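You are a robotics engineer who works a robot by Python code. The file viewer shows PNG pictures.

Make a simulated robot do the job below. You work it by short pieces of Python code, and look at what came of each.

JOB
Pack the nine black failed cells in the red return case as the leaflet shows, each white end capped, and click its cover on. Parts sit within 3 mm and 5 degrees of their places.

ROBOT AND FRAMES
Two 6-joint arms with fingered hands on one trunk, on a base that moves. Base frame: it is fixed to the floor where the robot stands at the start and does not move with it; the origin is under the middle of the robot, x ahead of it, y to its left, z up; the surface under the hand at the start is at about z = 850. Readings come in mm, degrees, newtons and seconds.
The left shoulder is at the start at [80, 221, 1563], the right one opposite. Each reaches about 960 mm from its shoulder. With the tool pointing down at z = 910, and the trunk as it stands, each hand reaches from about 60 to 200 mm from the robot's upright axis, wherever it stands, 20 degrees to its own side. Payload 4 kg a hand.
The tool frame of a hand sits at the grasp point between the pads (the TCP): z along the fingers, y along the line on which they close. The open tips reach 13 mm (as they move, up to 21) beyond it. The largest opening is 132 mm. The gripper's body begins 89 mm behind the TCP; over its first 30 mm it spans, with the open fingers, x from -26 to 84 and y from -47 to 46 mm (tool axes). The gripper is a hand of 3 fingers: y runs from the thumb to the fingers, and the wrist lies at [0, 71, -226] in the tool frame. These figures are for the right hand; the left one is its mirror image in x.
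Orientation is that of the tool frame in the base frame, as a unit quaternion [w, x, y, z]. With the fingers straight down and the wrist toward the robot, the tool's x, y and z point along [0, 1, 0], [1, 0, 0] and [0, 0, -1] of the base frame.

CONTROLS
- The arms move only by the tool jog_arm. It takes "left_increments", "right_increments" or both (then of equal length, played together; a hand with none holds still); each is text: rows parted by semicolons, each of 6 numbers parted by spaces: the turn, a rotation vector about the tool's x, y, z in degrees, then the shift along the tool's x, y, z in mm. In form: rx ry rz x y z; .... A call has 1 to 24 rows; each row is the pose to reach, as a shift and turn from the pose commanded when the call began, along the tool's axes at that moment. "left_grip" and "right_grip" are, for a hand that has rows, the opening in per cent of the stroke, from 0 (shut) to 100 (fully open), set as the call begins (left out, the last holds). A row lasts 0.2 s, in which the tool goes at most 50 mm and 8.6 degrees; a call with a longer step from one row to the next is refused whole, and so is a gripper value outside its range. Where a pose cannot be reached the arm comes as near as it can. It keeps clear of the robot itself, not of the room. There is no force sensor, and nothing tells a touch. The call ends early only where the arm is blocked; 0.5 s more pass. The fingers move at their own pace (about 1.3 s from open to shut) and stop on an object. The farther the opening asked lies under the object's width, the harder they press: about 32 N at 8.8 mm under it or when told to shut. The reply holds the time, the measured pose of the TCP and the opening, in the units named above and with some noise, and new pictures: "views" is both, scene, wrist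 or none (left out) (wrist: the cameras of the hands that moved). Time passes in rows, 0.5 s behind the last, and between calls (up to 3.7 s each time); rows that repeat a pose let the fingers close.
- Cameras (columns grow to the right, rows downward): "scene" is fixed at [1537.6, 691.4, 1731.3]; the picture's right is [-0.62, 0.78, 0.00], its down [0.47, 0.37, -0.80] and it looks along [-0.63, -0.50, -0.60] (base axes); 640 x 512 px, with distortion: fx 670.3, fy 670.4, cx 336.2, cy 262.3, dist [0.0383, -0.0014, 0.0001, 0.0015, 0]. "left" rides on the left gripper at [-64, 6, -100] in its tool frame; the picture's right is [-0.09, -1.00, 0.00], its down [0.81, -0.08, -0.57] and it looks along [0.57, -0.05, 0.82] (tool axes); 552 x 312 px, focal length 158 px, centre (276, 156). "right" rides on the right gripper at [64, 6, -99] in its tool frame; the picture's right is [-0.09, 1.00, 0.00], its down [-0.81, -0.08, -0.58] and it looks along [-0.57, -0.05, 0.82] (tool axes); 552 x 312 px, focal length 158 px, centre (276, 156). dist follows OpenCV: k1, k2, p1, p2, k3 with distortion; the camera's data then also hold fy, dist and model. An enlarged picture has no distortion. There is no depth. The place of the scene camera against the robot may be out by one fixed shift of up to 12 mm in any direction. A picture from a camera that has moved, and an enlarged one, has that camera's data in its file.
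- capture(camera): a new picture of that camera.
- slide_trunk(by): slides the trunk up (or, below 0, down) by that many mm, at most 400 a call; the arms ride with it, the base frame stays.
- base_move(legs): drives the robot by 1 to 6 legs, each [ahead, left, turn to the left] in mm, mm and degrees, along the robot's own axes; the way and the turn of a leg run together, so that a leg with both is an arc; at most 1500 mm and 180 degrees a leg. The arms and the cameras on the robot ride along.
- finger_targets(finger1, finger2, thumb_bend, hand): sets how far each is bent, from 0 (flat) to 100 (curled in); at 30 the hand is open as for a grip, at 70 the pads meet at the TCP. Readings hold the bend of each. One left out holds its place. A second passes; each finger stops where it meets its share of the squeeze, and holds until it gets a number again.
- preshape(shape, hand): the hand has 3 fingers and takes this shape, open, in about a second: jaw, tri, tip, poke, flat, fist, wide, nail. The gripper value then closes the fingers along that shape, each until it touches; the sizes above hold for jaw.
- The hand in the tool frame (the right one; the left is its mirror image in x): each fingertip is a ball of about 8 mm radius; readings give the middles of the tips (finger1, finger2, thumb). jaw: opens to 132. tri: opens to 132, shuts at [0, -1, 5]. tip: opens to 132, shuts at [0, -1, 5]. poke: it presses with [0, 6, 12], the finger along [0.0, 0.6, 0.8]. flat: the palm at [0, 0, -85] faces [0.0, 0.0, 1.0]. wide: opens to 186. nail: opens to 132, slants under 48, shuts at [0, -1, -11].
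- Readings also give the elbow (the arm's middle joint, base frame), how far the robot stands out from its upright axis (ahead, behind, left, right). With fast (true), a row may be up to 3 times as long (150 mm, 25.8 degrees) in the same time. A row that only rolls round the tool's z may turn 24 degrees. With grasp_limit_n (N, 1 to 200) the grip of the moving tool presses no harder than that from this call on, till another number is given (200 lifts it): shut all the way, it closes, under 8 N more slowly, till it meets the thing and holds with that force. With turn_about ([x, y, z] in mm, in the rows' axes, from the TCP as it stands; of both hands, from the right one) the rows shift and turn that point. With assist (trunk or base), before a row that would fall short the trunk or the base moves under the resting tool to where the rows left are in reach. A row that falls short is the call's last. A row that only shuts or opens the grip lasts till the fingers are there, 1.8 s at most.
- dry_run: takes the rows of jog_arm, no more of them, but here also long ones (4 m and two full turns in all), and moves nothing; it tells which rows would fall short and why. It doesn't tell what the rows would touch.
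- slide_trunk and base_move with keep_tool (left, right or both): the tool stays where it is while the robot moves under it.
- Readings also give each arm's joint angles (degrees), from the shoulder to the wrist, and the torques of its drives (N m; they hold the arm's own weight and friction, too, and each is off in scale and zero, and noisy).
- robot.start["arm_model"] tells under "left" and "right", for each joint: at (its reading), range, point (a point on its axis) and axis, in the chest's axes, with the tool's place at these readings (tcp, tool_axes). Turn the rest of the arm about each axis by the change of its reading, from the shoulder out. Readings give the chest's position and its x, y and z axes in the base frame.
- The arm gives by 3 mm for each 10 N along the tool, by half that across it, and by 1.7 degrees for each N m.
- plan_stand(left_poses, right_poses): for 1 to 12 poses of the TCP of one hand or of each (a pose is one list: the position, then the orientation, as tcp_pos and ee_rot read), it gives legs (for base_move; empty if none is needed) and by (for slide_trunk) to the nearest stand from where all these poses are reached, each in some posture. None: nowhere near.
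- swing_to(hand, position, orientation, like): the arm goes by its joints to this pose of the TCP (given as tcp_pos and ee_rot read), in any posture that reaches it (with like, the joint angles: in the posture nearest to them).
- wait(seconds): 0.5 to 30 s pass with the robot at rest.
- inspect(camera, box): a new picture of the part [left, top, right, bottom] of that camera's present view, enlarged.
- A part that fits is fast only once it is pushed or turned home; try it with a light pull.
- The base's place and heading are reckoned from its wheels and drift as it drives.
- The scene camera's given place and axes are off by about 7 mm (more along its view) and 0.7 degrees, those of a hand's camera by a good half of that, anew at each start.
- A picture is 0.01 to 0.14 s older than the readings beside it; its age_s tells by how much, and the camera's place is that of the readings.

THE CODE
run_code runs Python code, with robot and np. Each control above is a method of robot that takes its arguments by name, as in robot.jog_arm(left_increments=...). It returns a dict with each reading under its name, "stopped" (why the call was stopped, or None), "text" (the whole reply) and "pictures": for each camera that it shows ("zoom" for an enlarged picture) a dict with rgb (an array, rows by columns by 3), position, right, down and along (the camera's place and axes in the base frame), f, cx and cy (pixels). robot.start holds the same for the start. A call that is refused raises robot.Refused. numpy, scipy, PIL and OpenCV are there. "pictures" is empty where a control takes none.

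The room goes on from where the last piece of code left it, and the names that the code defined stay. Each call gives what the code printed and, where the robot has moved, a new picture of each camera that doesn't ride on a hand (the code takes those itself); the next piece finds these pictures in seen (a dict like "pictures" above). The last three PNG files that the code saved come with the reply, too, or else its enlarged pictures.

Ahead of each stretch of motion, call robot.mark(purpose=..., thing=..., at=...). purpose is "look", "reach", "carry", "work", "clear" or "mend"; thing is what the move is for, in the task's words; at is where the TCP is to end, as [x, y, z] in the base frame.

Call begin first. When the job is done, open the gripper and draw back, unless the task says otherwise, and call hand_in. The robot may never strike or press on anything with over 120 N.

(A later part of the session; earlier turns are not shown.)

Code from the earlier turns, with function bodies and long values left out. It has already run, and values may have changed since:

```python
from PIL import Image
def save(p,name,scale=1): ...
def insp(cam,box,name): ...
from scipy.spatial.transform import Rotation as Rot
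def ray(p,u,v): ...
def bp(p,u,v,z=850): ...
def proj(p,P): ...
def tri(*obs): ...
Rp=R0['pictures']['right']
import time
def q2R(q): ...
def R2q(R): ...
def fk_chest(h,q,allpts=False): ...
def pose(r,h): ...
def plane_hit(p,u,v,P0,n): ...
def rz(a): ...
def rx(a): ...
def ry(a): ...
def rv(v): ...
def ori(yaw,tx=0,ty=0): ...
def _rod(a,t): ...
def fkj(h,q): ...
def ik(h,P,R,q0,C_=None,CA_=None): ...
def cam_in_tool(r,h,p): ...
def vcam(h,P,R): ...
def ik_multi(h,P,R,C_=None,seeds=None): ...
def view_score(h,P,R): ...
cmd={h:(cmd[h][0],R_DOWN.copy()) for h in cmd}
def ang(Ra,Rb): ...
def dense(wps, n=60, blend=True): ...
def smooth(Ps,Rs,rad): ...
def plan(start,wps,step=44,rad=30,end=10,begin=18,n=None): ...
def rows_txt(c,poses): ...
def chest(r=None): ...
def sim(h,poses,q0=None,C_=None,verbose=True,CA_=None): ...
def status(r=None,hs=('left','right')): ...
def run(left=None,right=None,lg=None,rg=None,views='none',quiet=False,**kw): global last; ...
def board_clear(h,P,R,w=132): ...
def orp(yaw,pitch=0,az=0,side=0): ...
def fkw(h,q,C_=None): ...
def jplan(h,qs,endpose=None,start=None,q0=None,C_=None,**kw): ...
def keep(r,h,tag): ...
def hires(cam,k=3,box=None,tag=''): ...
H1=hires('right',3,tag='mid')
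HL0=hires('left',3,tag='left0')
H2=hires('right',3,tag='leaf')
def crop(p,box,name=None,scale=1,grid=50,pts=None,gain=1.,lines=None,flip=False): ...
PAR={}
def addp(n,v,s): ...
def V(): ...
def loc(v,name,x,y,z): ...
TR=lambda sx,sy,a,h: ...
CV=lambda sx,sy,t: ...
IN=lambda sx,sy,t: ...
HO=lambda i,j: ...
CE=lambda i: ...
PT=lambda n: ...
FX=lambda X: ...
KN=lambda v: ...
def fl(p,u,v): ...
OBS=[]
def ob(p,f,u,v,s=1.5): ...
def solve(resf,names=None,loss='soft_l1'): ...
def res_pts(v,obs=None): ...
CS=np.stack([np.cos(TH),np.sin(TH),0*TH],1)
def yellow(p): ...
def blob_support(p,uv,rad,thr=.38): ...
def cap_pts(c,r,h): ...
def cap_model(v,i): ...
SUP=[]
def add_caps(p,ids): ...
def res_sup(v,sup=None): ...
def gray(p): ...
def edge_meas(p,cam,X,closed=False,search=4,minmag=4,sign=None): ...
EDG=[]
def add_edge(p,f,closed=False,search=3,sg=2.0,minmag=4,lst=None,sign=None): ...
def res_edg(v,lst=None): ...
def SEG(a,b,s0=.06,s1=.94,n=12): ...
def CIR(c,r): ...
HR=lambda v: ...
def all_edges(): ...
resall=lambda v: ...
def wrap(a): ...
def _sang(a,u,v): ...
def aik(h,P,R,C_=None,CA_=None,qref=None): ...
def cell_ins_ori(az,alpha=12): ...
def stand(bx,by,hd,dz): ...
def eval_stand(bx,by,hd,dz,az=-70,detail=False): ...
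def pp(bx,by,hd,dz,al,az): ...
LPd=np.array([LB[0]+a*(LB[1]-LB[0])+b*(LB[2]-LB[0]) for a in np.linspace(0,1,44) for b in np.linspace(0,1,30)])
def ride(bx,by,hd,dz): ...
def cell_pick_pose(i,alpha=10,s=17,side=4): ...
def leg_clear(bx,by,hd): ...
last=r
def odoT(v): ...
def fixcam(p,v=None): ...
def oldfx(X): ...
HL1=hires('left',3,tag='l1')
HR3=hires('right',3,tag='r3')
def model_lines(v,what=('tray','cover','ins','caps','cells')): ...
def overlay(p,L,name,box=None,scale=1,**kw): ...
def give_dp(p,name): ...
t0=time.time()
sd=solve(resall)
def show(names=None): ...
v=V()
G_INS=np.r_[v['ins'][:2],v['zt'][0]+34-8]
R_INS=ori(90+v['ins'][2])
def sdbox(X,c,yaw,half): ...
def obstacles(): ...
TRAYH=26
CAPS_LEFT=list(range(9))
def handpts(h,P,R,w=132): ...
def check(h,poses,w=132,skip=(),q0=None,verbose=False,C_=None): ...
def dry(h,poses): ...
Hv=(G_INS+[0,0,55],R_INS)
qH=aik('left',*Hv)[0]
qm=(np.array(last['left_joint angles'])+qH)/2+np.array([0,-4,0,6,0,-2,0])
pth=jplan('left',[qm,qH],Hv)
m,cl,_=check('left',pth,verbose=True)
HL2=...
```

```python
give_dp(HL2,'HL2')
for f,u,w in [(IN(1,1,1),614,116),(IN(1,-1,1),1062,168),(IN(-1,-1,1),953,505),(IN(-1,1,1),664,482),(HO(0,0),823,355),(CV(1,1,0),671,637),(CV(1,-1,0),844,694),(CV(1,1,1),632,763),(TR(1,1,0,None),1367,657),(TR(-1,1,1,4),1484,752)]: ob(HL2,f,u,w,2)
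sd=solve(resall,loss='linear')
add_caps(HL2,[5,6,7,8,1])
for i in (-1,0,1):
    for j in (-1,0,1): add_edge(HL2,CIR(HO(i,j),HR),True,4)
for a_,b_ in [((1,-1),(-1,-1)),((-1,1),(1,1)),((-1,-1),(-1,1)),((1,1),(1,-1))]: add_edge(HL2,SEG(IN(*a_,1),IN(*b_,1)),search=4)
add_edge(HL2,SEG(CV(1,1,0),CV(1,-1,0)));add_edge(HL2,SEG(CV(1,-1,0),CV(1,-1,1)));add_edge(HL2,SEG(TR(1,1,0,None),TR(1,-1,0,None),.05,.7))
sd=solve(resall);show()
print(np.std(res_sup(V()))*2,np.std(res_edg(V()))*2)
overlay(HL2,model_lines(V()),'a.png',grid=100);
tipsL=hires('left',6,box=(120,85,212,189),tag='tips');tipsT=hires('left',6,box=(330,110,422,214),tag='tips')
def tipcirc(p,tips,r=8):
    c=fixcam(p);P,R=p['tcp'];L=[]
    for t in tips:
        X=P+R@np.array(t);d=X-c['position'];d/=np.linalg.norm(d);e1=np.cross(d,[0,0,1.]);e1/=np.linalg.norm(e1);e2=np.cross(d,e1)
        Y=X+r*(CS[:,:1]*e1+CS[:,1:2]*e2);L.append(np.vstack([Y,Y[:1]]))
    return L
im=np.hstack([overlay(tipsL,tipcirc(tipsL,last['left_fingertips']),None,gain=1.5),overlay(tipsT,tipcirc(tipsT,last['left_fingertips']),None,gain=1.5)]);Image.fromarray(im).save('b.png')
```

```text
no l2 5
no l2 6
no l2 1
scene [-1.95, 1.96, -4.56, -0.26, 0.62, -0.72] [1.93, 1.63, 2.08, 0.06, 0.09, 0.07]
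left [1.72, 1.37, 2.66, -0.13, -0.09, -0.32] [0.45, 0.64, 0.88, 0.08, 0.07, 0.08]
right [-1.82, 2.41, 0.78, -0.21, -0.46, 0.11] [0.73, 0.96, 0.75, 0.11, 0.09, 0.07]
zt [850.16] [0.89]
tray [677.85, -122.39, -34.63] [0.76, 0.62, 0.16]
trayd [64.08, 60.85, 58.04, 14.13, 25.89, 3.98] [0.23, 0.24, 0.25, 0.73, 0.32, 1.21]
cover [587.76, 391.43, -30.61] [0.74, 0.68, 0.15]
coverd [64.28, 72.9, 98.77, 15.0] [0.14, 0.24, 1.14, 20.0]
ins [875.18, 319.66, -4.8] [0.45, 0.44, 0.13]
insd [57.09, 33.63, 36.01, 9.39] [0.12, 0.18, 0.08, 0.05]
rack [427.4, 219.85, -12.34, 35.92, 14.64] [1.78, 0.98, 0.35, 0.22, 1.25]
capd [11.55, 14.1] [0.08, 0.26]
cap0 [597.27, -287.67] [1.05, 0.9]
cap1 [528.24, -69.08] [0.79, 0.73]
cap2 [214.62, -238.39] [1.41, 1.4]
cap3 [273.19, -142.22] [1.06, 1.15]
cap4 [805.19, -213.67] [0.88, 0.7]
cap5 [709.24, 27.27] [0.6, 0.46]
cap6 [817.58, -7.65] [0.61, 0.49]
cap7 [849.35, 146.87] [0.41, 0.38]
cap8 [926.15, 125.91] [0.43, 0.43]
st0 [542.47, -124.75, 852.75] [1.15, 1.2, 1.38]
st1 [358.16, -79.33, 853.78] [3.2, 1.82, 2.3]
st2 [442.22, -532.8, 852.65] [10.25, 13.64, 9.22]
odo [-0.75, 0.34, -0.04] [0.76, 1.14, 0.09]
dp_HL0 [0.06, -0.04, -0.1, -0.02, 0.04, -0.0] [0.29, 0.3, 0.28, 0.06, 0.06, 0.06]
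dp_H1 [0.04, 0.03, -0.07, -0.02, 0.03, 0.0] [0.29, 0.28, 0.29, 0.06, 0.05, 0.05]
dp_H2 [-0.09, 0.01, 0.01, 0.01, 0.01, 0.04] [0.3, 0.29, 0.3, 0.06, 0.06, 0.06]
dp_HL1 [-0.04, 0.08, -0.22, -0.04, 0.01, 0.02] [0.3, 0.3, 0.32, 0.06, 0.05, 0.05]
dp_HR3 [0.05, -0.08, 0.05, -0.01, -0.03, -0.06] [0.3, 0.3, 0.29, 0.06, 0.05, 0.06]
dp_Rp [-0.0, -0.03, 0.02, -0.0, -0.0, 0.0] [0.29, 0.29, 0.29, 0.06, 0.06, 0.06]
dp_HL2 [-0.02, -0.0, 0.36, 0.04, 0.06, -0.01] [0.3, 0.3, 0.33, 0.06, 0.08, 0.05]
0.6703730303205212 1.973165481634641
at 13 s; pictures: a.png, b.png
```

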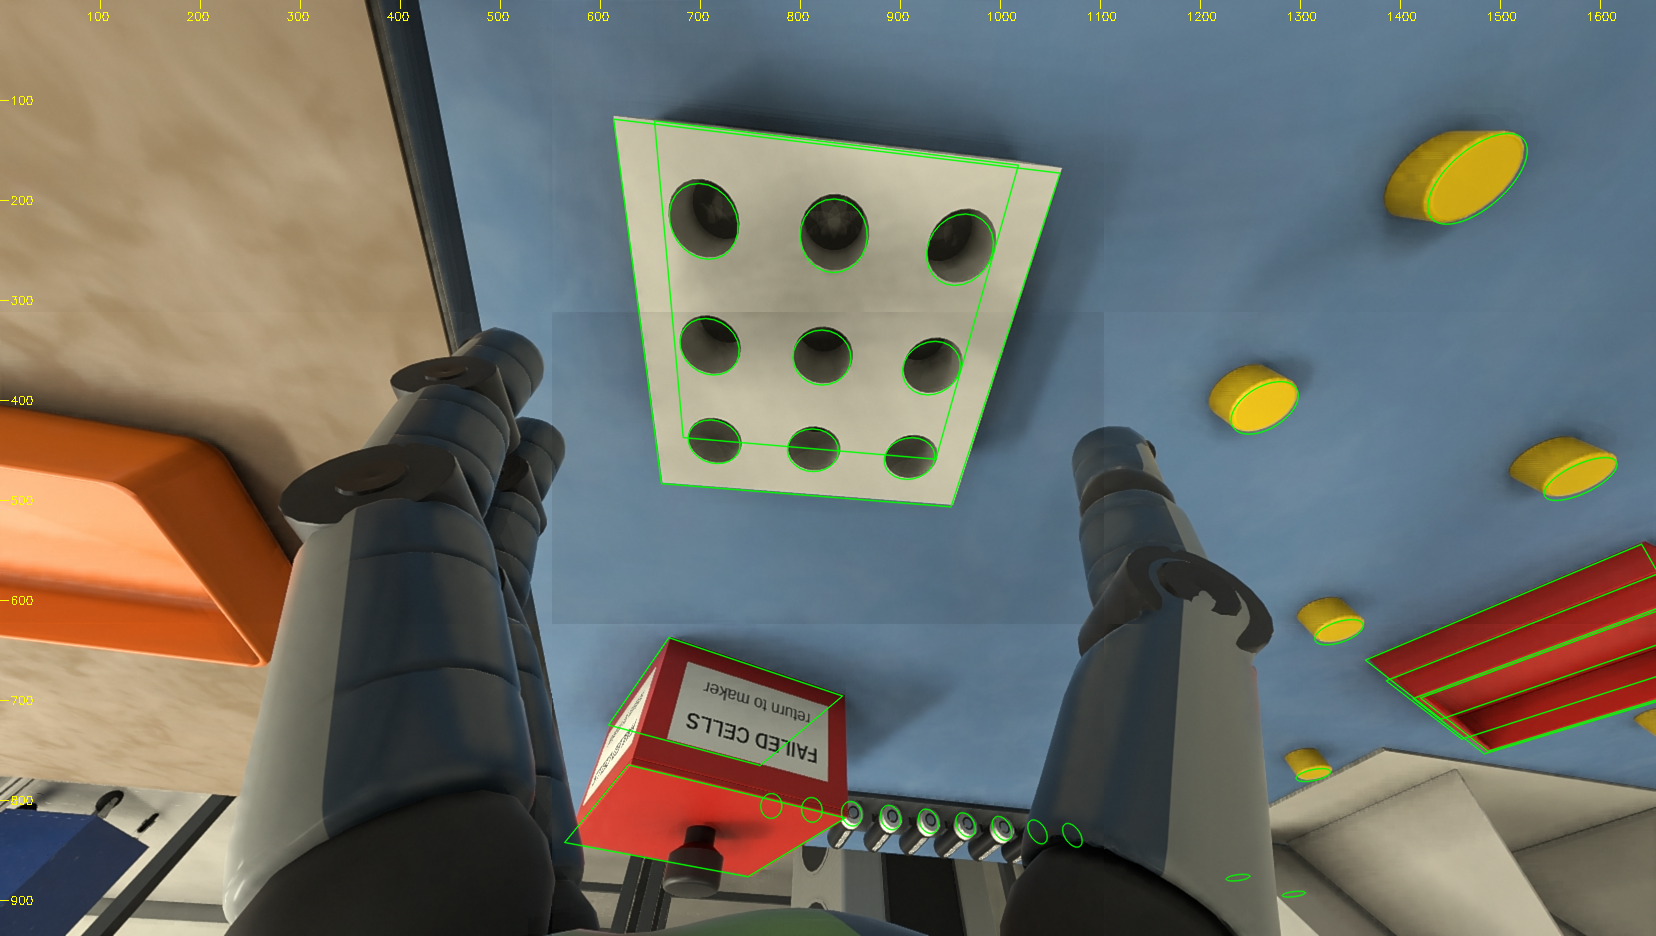

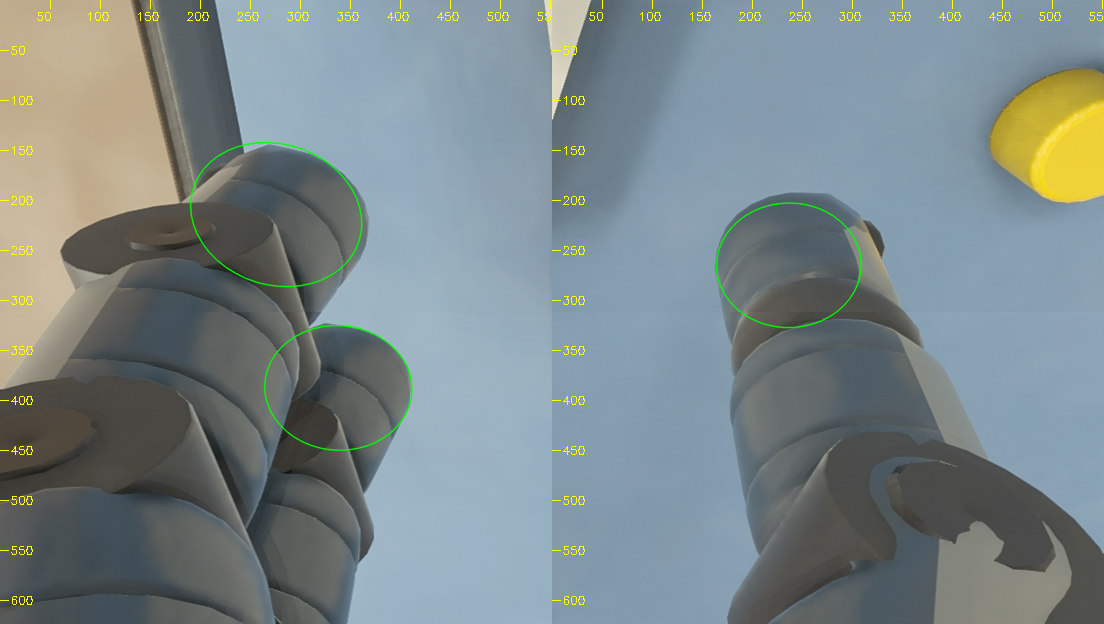

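```python
def remeasure(lst=None,search=4,only=None):
    lst=EDG if lst is None else lst;v=V()
    for k,(p,f,idx,m,n,sg) in enumerate(lst):
        if only is not None and p is not only: continue
        X=f(v);closed=len(X) in (24,48)
        i2,m2,n2=edge_meas(p,fixcam(p),X,closed,search,4)
        lst[k]=(p,f,i2,m2,n2,sg)
def report():
    v=V();d={}
    for e in EDG: d.setdefault(e[0].get('tag'),[]).append(res_edg(v,[e])*e[5])
    for k,x in d.items(): x=np.concatenate(x);print(k,len(x),'mad %.2f std %.2f'%(np.median(np.abs(x)),x.std()))
    e=res_pts(v).reshape(-1,2)
    for o,x in zip(OBS,e):
        if np.abs(x*o[4]).max()>3.5: print(o[0].get('tag'),o[2:],x*o[4])
remeasure(search=9,only=HL2);sd=solve(resall);remeasure(search=3);add_caps(HL2,[5,6]);sd=solve(resall);show();report()
overlay(HL2,model_lines(V()),'a.png',grid=100);
```

```text
scene [-1.37, 4.3, -3.86, -0.2, 0.56, -0.81] [1.77, 1.52, 2.04, 0.05, 0.09, 0.06]
left [1.07, 1.52, 2.83, -0.09, -0.08, -0.33] [0.42, 0.61, 0.88, 0.07, 0.07, 0.07]
right [-1.58, 1.96, 0.92, -0.21, -0.49, 0.16] [0.72, 0.96, 0.75, 0.11, 0.09, 0.07]
zt [849.86] [0.89]
tray [679.16, -122.58, -34.52] [0.71, 0.61, 0.16]
trayd [64.08, 60.72, 58.07, 14.06, 26.02, 3.99] [0.23, 0.24, 0.25, 0.73, 0.34, 1.2]
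cover [588.21, 390.65, -30.52] [0.71, 0.64, 0.14]
coverd [64.33, 72.75, 98.74, 15.0] [0.13, 0.23, 1.16, 20.0]
ins [876.02, 319.8, -4.59] [0.41, 0.42, 0.11]
insd [57.07, 33.77, 36.06, 9.54] [0.12, 0.17, 0.08, 0.04]
rack [427.63, 218.58, -12.31, 35.96, 14.21] [1.74, 0.93, 0.34, 0.22, 1.24]
capd [11.6, 13.87] [0.08, 0.23]
cap0 [598.69, -288.1] [0.98, 0.89]
cap1 [529.38, -69.7] [0.75, 0.71]
cap2 [215.43, -240.02] [1.33, 1.34]
cap3 [274.14, -143.61] [0.99, 1.09]
cap4 [806.57, -213.53] [0.82, 0.69]
cap5 [710.27, 27.13] [0.55, 0.44]
cap6 [818.73, -7.56] [0.54, 0.47]
cap7 [849.82, 146.98] [0.39, 0.36]
cap8 [926.46, 126.08] [0.42, 0.4]
st0 [543.7, -125.3, 852.41] [1.12, 1.19, 1.39]
st1 [359.39, -80.28, 853.61] [3.17, 1.79, 2.29]
st2 [444.24, -533.29, 852.5] [10.22, 13.65, 9.21]
odo [-0.35, -1.5, 0.1] [0.74, 1.09, 0.09]
dp_HL0 [0.07, -0.09, -0.14, -0.02, 0.01, 0.03] [0.3, 0.3, 0.27, 0.06, 0.05, 0.06]
dp_H1 [0.09, 0.03, -0.05, -0.02, 0.02, -0.0] [0.3, 0.28, 0.29, 0.06, 0.05, 0.05]
dp_H2 [-0.15, 0.02, 0.0, 0.01, 0.02, 0.04] [0.31, 0.29, 0.3, 0.06, 0.06, 0.06]
dp_HL1 [-0.03, 0.11, -0.12, -0.02, -0.03, 0.02] [0.3, 0.3, 0.29, 0.05, 0.06, 0.05]
dp_HR3 [0.06, -0.11, 0.07, -0.01, -0.04, -0.05] [0.3, 0.31, 0.3, 0.06, 0.05, 0.06]
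dp_Rp [-0.02, -0.02, 0.03, -0.0, -0.0, 0.0] [0.29, 0.29, 0.29, 0.06, 0.06, 0.06]
dp_HL2 [-0.04, -0.0, 0.28, -0.01, 0.02, -0.04] [0.3, 0.3, 0.28, 0.05, 0.06, 0.06]
s1 240 mad 0.23 std 0.43
left0 343 mad 0.20 std 0.37
mid 269 mad 0.25 std 0.38
l1 180 mad 0.27 std 0.36
l2 240 mad 0.13 std 0.19
None (206, 482, 5) [-1.7 -4.5]
None (407, 349, 5) [-6.1 -5.3]
l2 (1367, 657, 2) [ 277.5 -115.2]
l2 (1484, 752, 2) [-67.5 -54.6]
at 13 s; pictures: a.png
```

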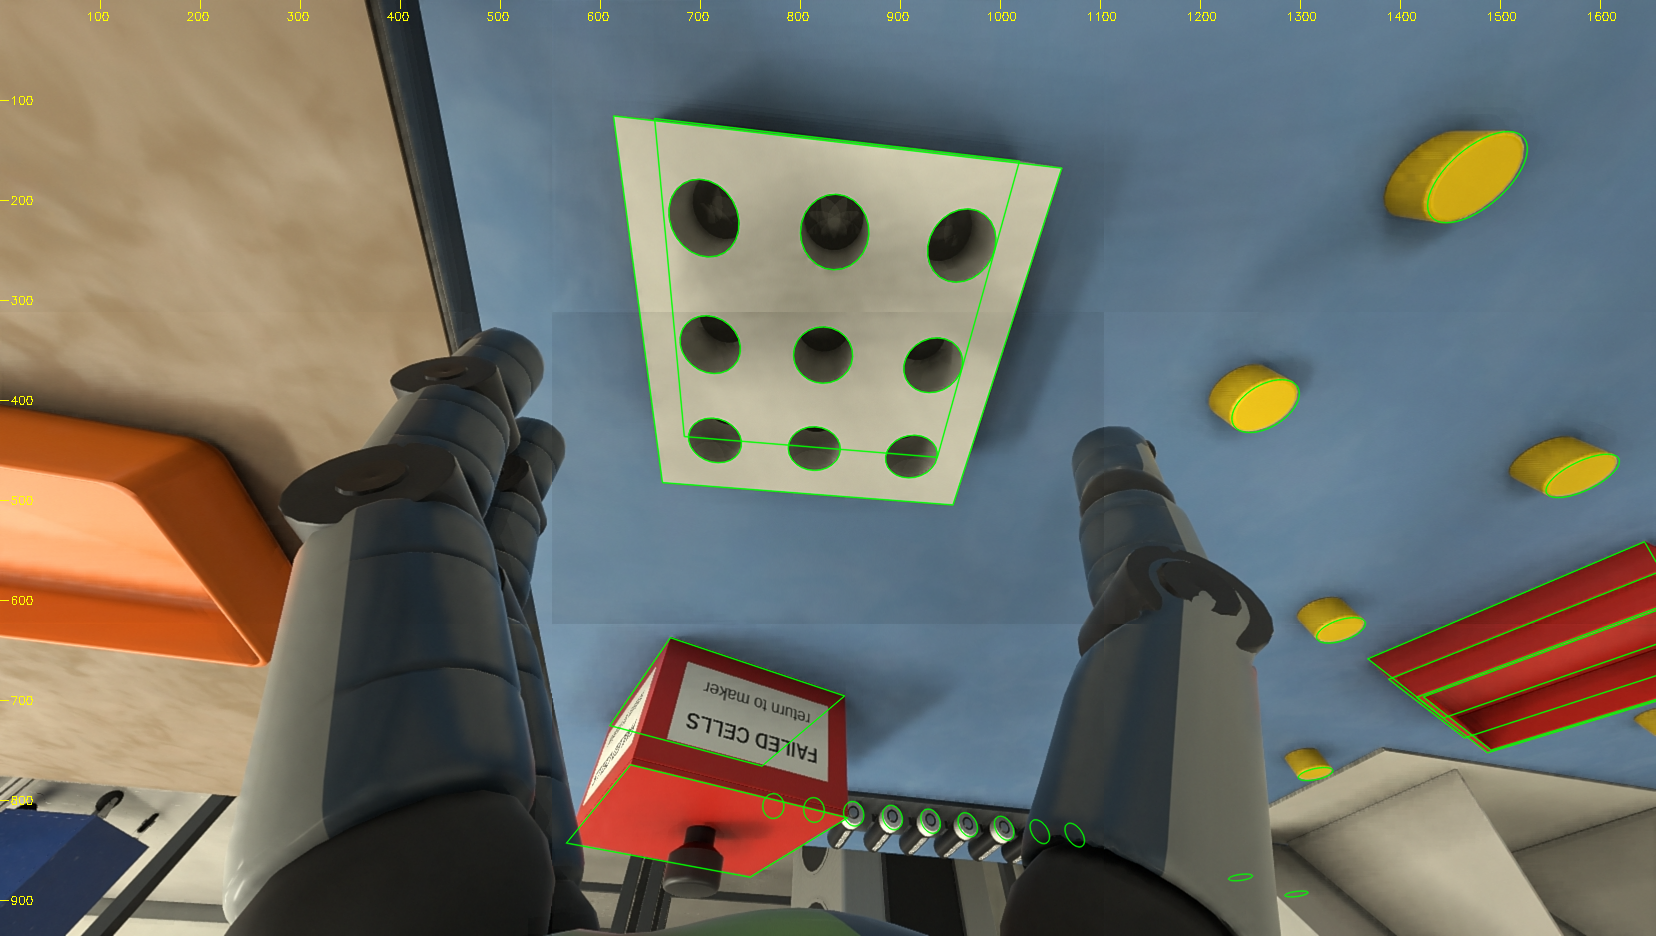

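```python
OBS[:]=[o for o in OBS if not(o[0] is HL2 and o[2] in (1367,1484))]
sd=solve(resall);show(['scene','left','zt','tray','ins'])
v=V()
def sync(h='left'): cmd[h]=pose(last,h)
G_INS=np.r_[v['ins'][:2],881.5];R_INS=ori(90+v['ins'][2])
sync()
pth=plan(cmd['left'],[(G_INS+[0,0,30],R_INS),(G_INS,R_INS)],step=20,rad=10,end=6,begin=10)
run(left=pth)
robot.mark(purpose='work',thing='white insert',at=list(map(float,G_INS)))
r=run(left=[cmd['left']],lg=70,grasp_limit_n=28)
print(r['left_fingertips'],r['left_bend'])
HL3=hires('left',3,tag='l3');overlay(HL3,model_lines(V()),'a.png',grid=100);
```

```text
scene [-1.33, 3.98, -4.06, -0.21, 0.56, -0.82] [1.77, 1.52, 2.04, 0.05, 0.09, 0.06]
left [1.08, 1.49, 2.73, -0.11, -0.09, -0.32] [0.42, 0.61, 0.88, 0.07, 0.07, 0.07]
zt [849.92] [0.89]
tray [679.2, -122.66, -34.55] [0.71, 0.61, 0.16]
ins [876.03, 319.81, -4.6] [0.41, 0.42, 0.11]
t 14.3 stopped None chest [217.2, 155.0, 1561.3] base [215.7, 154.3, -33.9]
left [874.1 318.  882. ] err [-1.9 -1.8  0.5] [-0.1 -0.2  0. ] w 132.1 q [45.3, 19.0, 0.0, 58.4, 38.4, -90.2, 69.5]
t 15.6 stopped None chest [217.3, 155.0, 1561.3] base [215.7, 154.3, -33.9]
left [874.4 318.1 882. ] err [-1.6 -1.7  0.5] [-0.1 -0.2  0. ] w 109.4 q [45.3, 19.0, 0.0, 58.5, 38.3, -90.2, 69.5]
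[[-12.3, 62.6, 4.4], [11.9, 63.1, 5.6], [0.5, -61.9, 5.5]] [37.0, 37.0, 38.0]
at 16 s; pictures: scene, a.png
```

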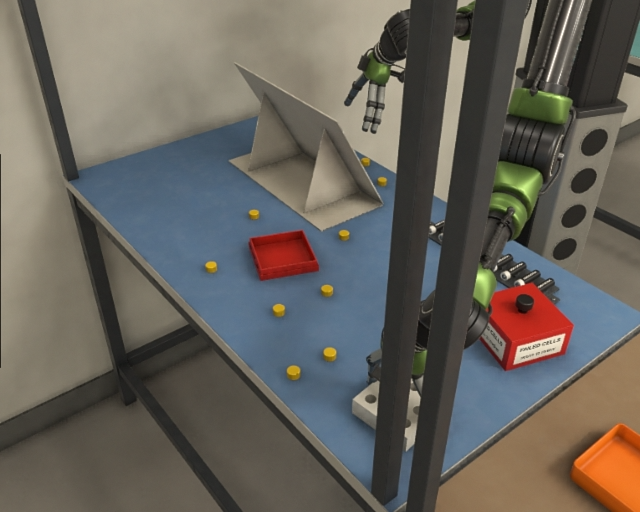

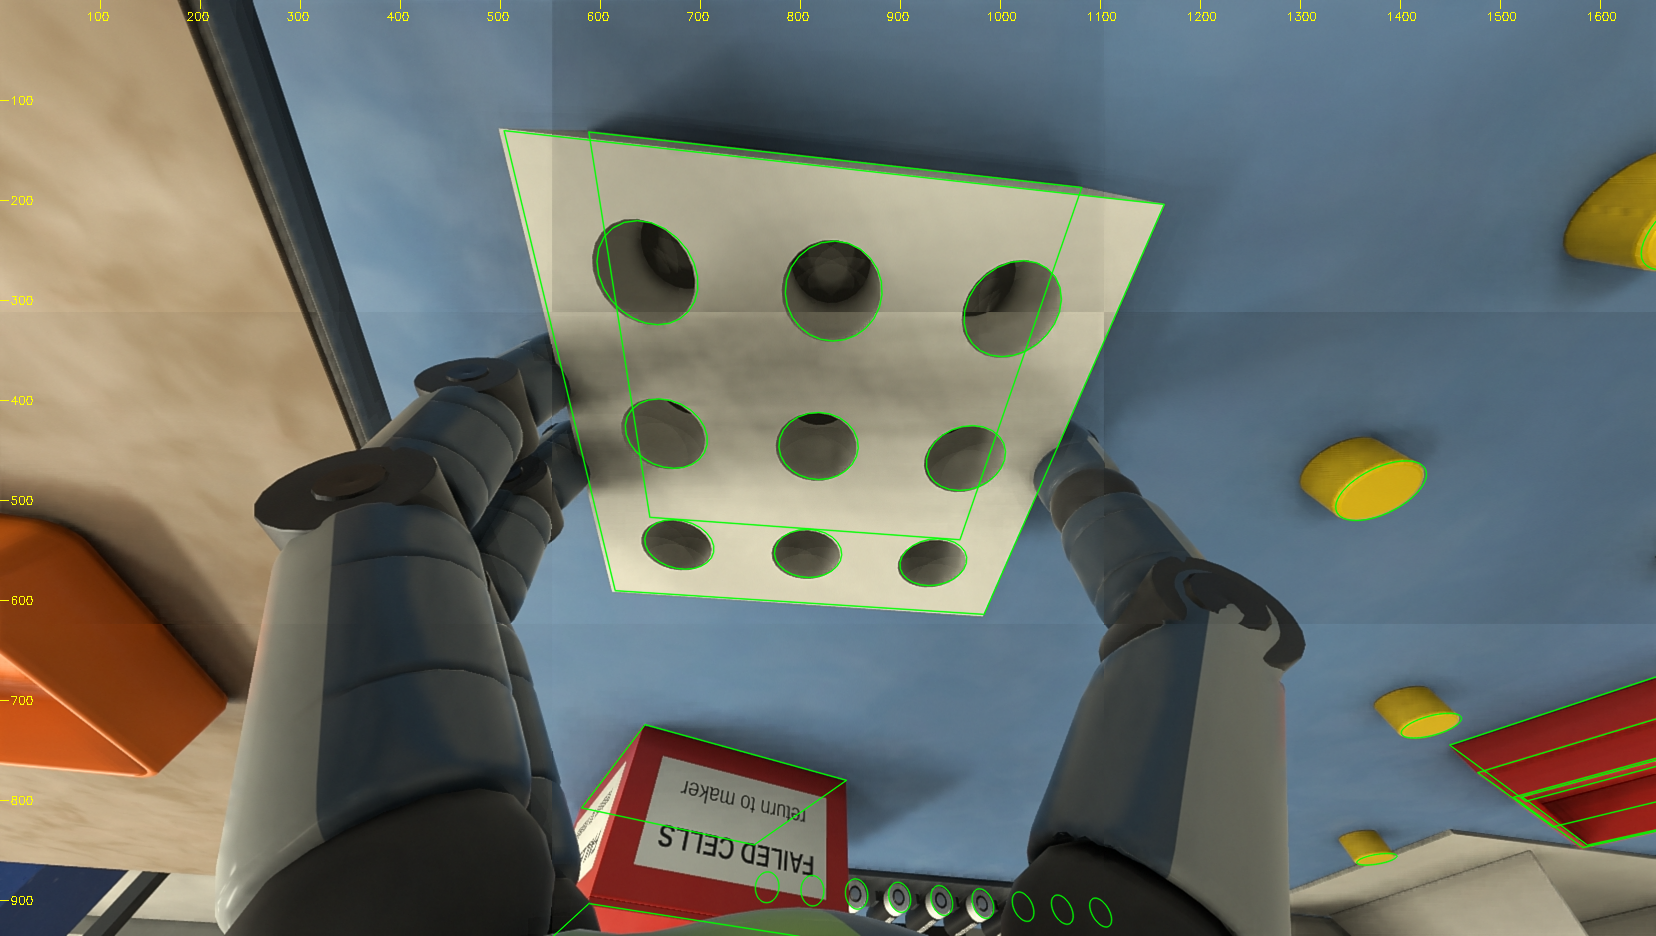

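```python
Pg,Rg=pose(last,'left')
# insert pose in the tool (bottom centre)
ins_t=(Rg.T@(np.r_[v['ins'][:2],v['zt'][0]]-Pg),Rg.T@rz(v['ins'][2]))
def tcp_for(obj_t,Pw,Rw):
    R=Rw@obj_t[1].T;return np.asarray(Pw,float)-R@obj_t[0],R
Hv=tcp_for(ins_t,loc(v,'tray',0,0,26+10),rz(v['tray'][2]))
sync()
pth=plan(cmd['left'],[(Pg+[0,0,58],Rg),(Hv[0]+[8,18,22],Hv[1]),Hv],rad=24,begin=8,end=6)
m,cl,_=check('left',pth,114,skip=('table',))
if dry('left',pth):
    robot.mark(purpose='carry',thing='white insert',at=list(map(float,Hv[0]-[0,0,29])))
    run(left=pth)
    HL4=hires('left',3,tag='l4');overlay(HL4,model_lines(V(),('tray','caps')),'a.png',grid=100)
    S2=hires('scene',6,box=(228,165,334,290),tag='s2');overlay(S2,model_lines(V(),('tray',)),'b.png',scale=1.5)
```

```text
rows 15 margins [23, 18, 17, 17, 18, 20, 21, 23, 25, 27, 29, 31, 34, 36, 38] maxdq 8
clear {'post': (46, 0), 'tray': (28, 14)}
every row is in reach
t 19.7 stopped None chest [216.7, 153.7, 1562.0] base [215.7, 154.3, -33.9]
left [ 676.6 -122.4  916.4] err [-0.3  0.9 -1.6] [0.4 0.2 0.1] w 109.4 q [-15.1, 15.3, 0.0, 69.8, 39.7, -76.9, 98.1]
at 20 s; pictures: scene, a.png, b.png
```

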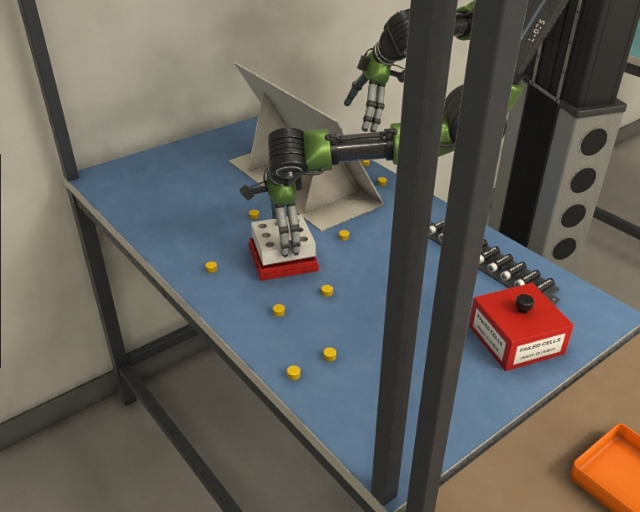

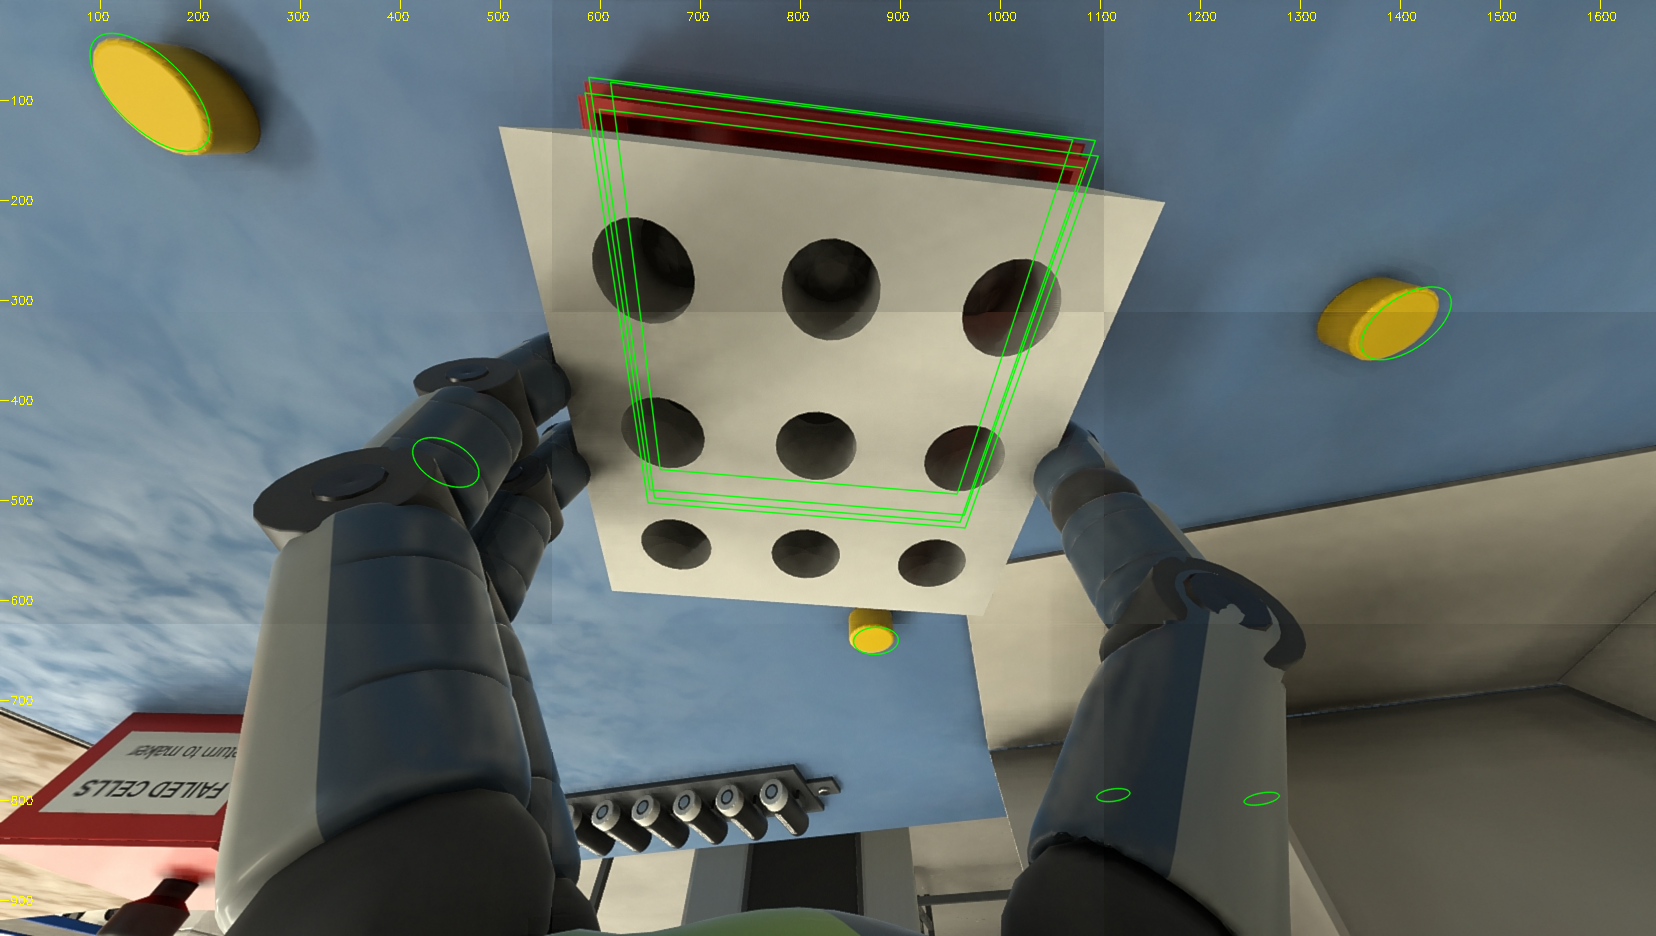

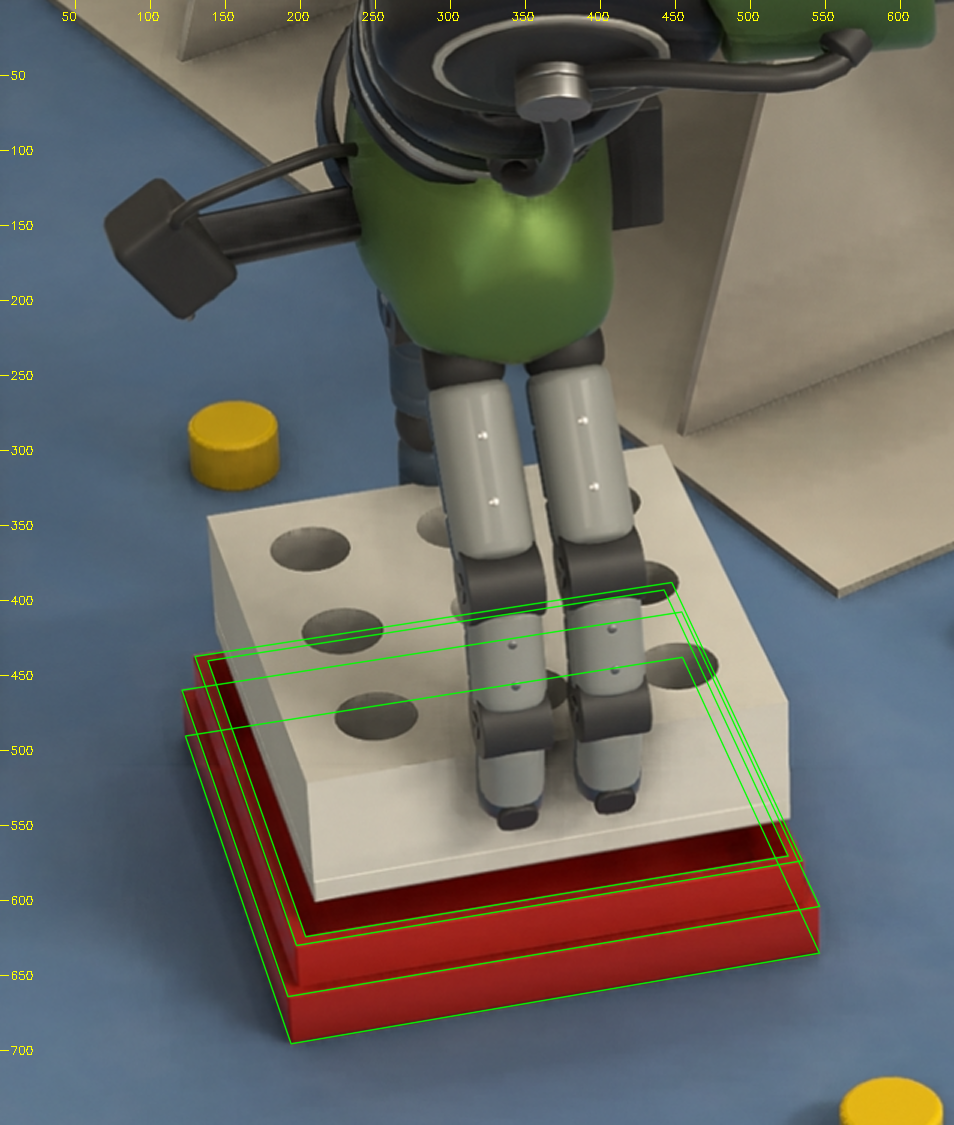

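```python
def give_dp(p,name,s=2.0,a=.3):
    p['dp']='dp_'+name;addp(p['dp'],np.zeros(6),[s,s,s,a,a,a])
def add_obj(name,P,R,s=5,a=3):
    addp(name,np.r_[P,0,0,0],[s,s,s,a,a,a]);OBJR[name]=R
OBJR={}
def objpose(name,v=None):
    v=v or V();o=v[name];return o[:3].copy(),Rot.from_rotvec(np.radians(o[3:])).as_matrix()@OBJR[name]
def OP(name,x,y,z):
    X=np.stack(np.broadcast_arrays(x,y,z),-1).astype(float)
    def f(v):
        P,R=objpose(name,v);return P+X@R.T
    return f
def OC(name,x,y,z,r): return OP(name,x+r*CS[::2,0],y+r*CS[::2,1],z)
P,R=pose(last,'left');add_obj('held',P+R@ins_t[0],R@ins_t[1]);give_dp(HL4,'HL4')
HB=lambda sx,sy,t:OP('held',57.05*sx,57.05*sy,33.8*t)
O2=[(HL4,HB(1,1,1),499,127,2),(HL4,HB(1,-1,1),1165,202,2),(HL4,HB(-1,1,1),611,591,2),(HL4,HB(-1,-1,1),984,615,2),
    (HL4,TR(1,1,1,4),578,96,2),(HL4,TR(1,-1,1,4),1088,159,2),(HL4,CE(0),771,792,2),(HL4,CE(4),602,812,2),(HL4,CV(1,-1,0),134,713,3)][:8]
O2+=[(S2,HB(1,-1,1),208/1.5,517/1.5,1.5),(S2,HB(-1,-1,1),664/1.5,445/1.5,1.5),(S2,HB(-1,1,1),789/1.5,701/1.5,1.5),(S2,HB(1,1,0),316/1.5,902/1.5,1.5),(S2,HB(-1,1,0),790/1.5,819/1.5,1.5)]
n0=len(SUP);add_caps(HL4,[0,1,6]);SUP2=SUP[n0:]
sd=solve(lambda v:np.r_[res_pts(v,O2),res_sup(v,SUP2)],['held','dp_HL4']);show(['held','dp_HL4']);print(res_pts(V(),O2).reshape(-1,2).T)
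E2=[]
sq=[((1,-1),(-1,-1)),((-1,1),(1,1)),((-1,-1),(-1,1)),((1,1),(1,-1))]
for i in (-1,0,1):
    for j in (-1,0,1): add_edge(HL4,OC('held',36.05*i,36.05*j,33.8,9.54),True,4,lst=E2)
for a_,b_ in sq: add_edge(HL4,SEG(HB(*a_,1),HB(*b_,1)),lst=E2)
for i,j in [(1,-1),(1,0),(1,1)]: add_edge(S2,OC('held',36.05*i,36.05*j,33.8,9.54),True,3,lst=E2,sg=1)
add_edge(S2,SEG(HB(1,-1,1),HB(-1,-1,1),.03,.38),lst=E2,sg=1);add_edge(S2,SEG(HB(-1,-1,1),HB(-1,1,1)),lst=E2,sg=1);add_edge(S2,SEG(HB(1,1,0),HB(-1,1,0)),lst=E2,sg=1,search=2);add_edge(S2,SEG(HB(1,1,0),HB(1,-1,0)),lst=E2,sg=1);add_edge(S2,SEG(HB(-1,1,0),HB(-1,1,1)),lst=E2,sg=1)
add_edge(HL4,SEG(TR(1,1,0,3),TR(1,-1,0,3)),lst=E2);add_edge(HL4,SEG(TR(1,1,2,4),TR(1,-1,2,4)),lst=E2)
sd=solve(lambda v:np.r_[res_pts(v,O2)*.5,res_sup(v,SUP2),res_edg(v,E2)],['held','dp_HL4']);show(['held','dp_HL4']);print(np.std(res_edg(V(),E2)),np.std(res_sup(V(),SUP2)))
v=V();Ph,Rh=objpose('held');Rt=rz(v['tray'][2])
print('insert in tray frame',np.round(Rt.T@(Ph-loc(v,'tray',0,0,0)),2).tolist(),np.round(np.degrees(Rot.from_matrix(Rt.T@Rh).as_rotvec()),2).tolist())
HLn=[[HB(*s,t)(v) for s in [(1,1),(1,-1),(-1,-1),(-1,1),(1,1)]] for t in (0,1)]
overlay(HL4,model_lines(v,('tray','caps','cells'))+HLn,'a.png',grid=100);overlay(S2,model_lines(v,('tray',))+HLn,'b.png',scale=1.5);
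```

```text
held [677.39, -122.16, 884.89, -0.15, 0.16, 0.15] [0.25, 0.27, 0.26, 0.27, 0.28, 0.15]
dp_HL4 [-0.37, -2.15, 0.6, 0.04, -0.01, -0.01] [0.35, 0.37, 0.15, 0.08, 0.09, 0.04]
[[ 0.  -0.5  0.6 -0.5  0.3  0.1  0.1  0.2 -0.1 -0.5 -0.2 -0.2 -0.1]
 [-0.   0.1 -0.1  0.4  0.5  0.2  0.4  0.6 -0.  -0.   0.3 -0.4 -0.3]]
held [677.64, -122.19, 885.09, -0.32, 0.12, 0.14] [0.15, 0.14, 0.13, 0.08, 0.09, 0.06]
dp_HL4 [-0.1, -1.98, 0.57, 0.02, 0.04, -0.0] [0.24, 0.24, 0.1, 0.06, 0.07, 0.04]
0.19186057641956944 0.29230160622842427
insert in tray frame [-1.55, -0.49, 35.17] [-0.15, 0.29, 0.24]
at 20 s; pictures: a.png, b.png
```

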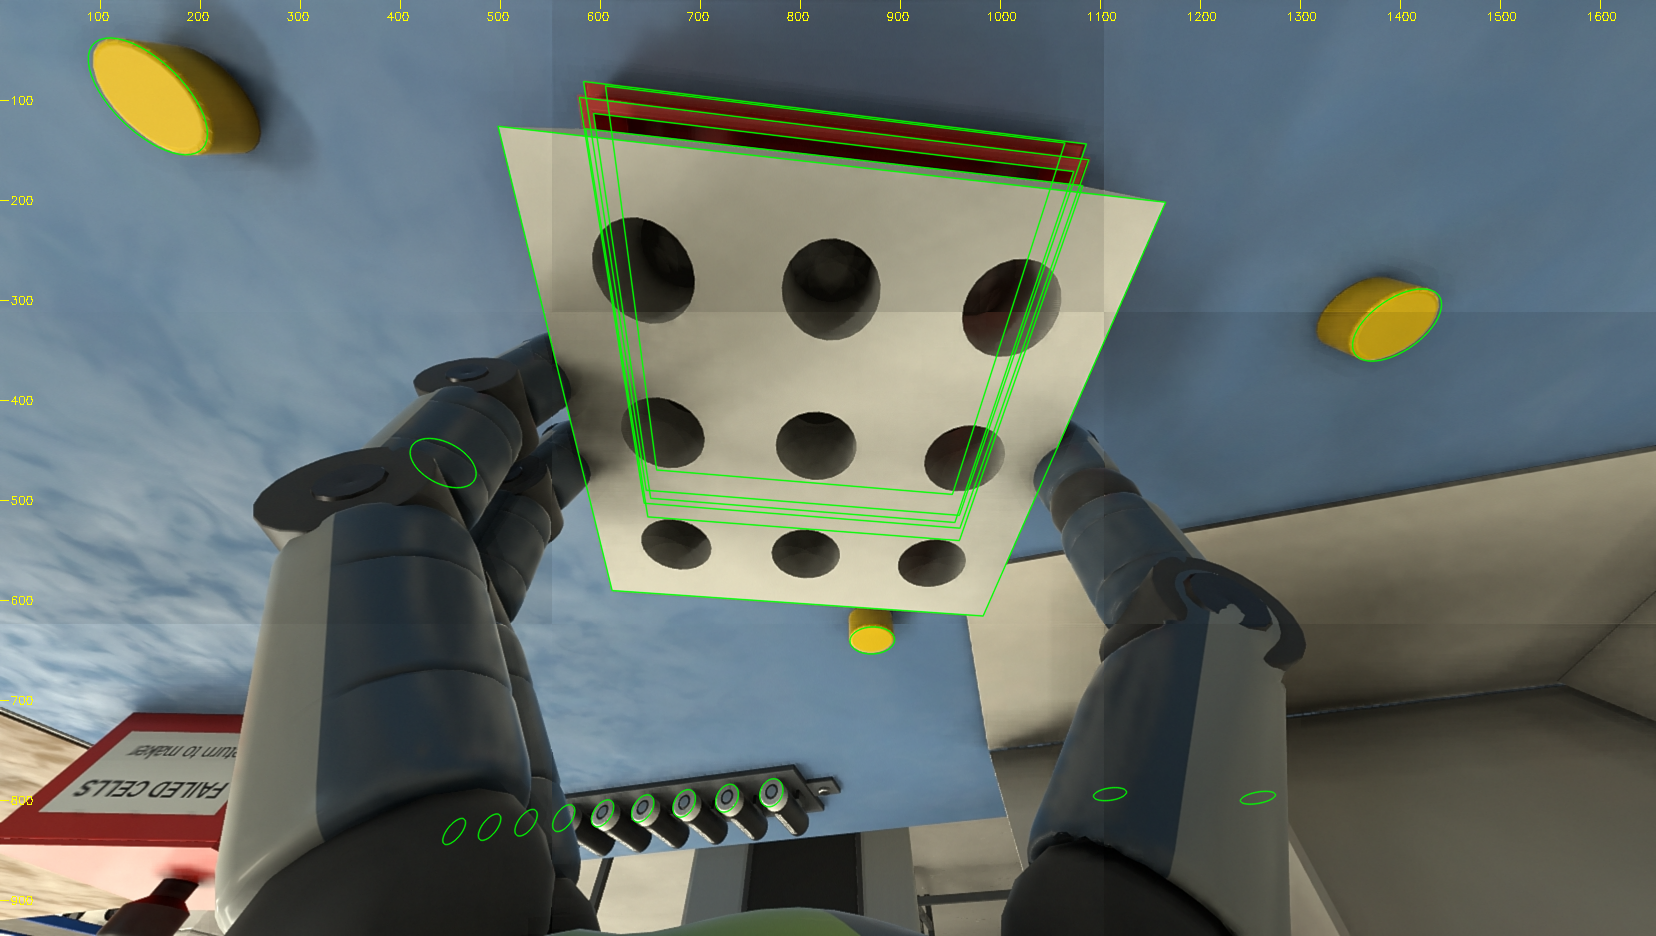

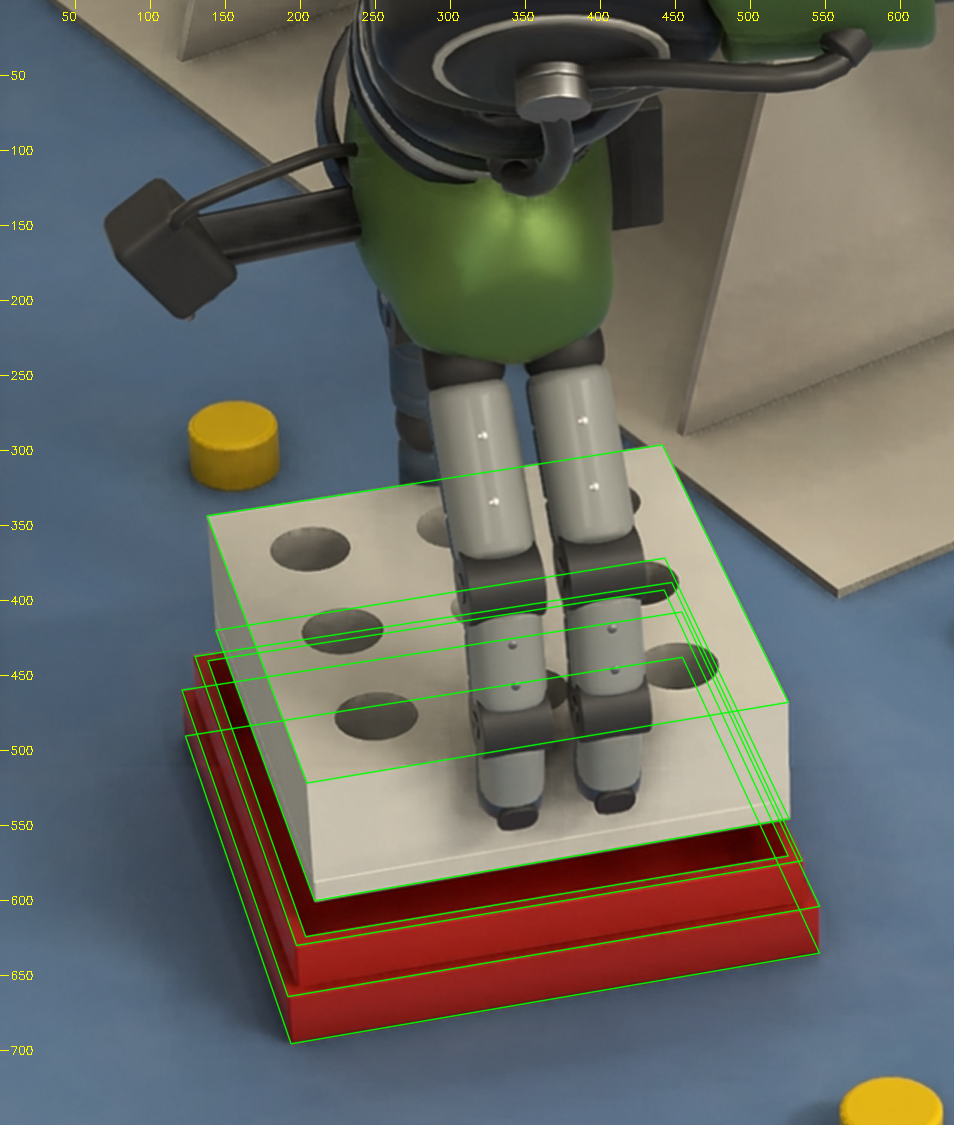

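```python
def corr_pose(h,Pobj,Robj,Ptgt,Rtgt,rot=True):
    # commanded TCP pose that takes a held thing from its measured pose to the wanted one
    dR=Rtgt@Robj.T if rot else np.eye(3)
    Pm,Rm=pose(last,h);Pn=Ptgt+dR@(Pm-Pobj)
    return cmd[h][0]+(Pn-Pm),dR@cmd[h][1]
def lin(h,tgt,n,hold=0):
    P0,R0_=cmd[h];w=Rot.from_matrix(R0_.T@tgt[1]).as_rotvec()
    return [(P0+(tgt[0]-P0)*s,R0_@Rot.from_rotvec(w*s).as_matrix()) for s in np.arange(1,n+1)/n]+[tgt]*hold
Pb,Rb=pose(last,'left')
T=corr_pose('left',Ph,Rh,loc(v,'tray',0,0,28.5),Rt)
run(left=lin('left',T,3))
Pa,Ra=pose(last,'left');print('moved',Pa-Pb)
def meas_insert(tag):
    global sd
    P,R=pose(last,'left');Ph_,Rh_=objpose('held')
    dR=R@HELD_TCP[1].T;add_obj('held',P+dR@(Ph_-HELD_TCP[0]),dR@Rh_,3,1)
    HELD_TCP[:]=[P,R]
    Hh=hires('left',3,tag=tag);Sx=hires('scene',6,box=(228,200,334,285),tag='s'+tag);give_dp(Hh,tag)
    PAR[Hh['dp']][0]=PAR['dp_HL4'][0].copy()
    n0=len(SUP);add_caps(Hh,[0,1]);su=SUP[n0:];del SUP[n0:]
    for it,srch in enumerate((6,3)):
        E=[]
        for i in (-1,0,1):
            for j in (-1,0,1): add_edge(Hh,OC('held',36.05*i,36.05*j,33.8,9.54),True,srch+1,lst=E)
        for i,j in [(1,-1),(1,0),(1,1)]: add_edge(Sx,OC('held',36.05*i,36.05*j,33.8,9.54),True,srch,lst=E,sg=1)
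        add_edge(Sx,SEG(HB(1,-1,1),HB(-1,-1,1),.03,.38),lst=E,sg=1,search=srch);add_edge(Sx,SEG(HB(-1,-1,1),HB(-1,1,1)),lst=E,sg=1,search=srch);add_edge(Sx,SEG(HB(1,1,0),HB(-1,1,0)),lst=E,sg=1,search=2);add_edge(Sx,SEG(HB(1,1,0),HB(1,-1,0)),lst=E,sg=1);add_edge(Sx,SEG(HB(-1,1,0),HB(-1,1,1)),lst=E,sg=1,search=srch)
        add_edge(Hh,SEG(TR(1,1,0,3),TR(1,-1,0,3)),lst=E)
        sd=solve(lambda v:np.r_[res_sup(v,su),res_edg(v,E)],['held',Hh['dp']])
    show(['held',Hh['dp']]);v=V();Ph,Rh=objpose('held')
    print('insert in tray frame',np.round(Rt.T@(Ph-loc(v,'tray',0,0,0)),2).tolist(),np.round(np.degrees(Rot.from_matrix(Rt.T@Rh).as_rotvec()),2).tolist(),np.std(res_edg(v,E)))
    HLn=[[HB(*s,t)(v) for s in [(1,1),(1,-1),(-1,-1),(-1,1),(1,1)]] for t in (0,1)]
    crop(Hh,(400,0,1300,500),'a.png',grid=100);crop(Sx,(0,0,636,510),'b.png',scale=2)
    return Ph,Rh
HELD_TCP=[Pb,Rb]
Ph,Rh=meas_insert('l5')
```

```text
t 20.7 stopped None chest [216.7, 153.6, 1562.0] base [215.7, 154.3, -33.9]
left [ 679.  -125.7  911.3] err [ 0.7 -1.9 -0. ] [ 0.1  0.3 -0.1] w 109.4 q [-15.0, 16.0, 0.0, 67.8, 40.0, -76.0, 96.5]
moved [ 2.4 -3.3 -5.1]
held [680.87, -124.45, 879.64, 0.05, -0.03, -0.02] [0.25, 0.24, 0.23, 0.08, 0.1, 0.06]
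dp_l5 [-0.52, -2.2, 0.02, -0.05, -0.07, 0.03] [0.3, 0.31, 0.23, 0.07, 0.08, 0.05]
insert in tray frame [2.39, -0.53, 29.72] [-0.21, -0.11, -0.25] 0.1536316997173679
at 21 s; pictures: scene, a.png, b.png
```

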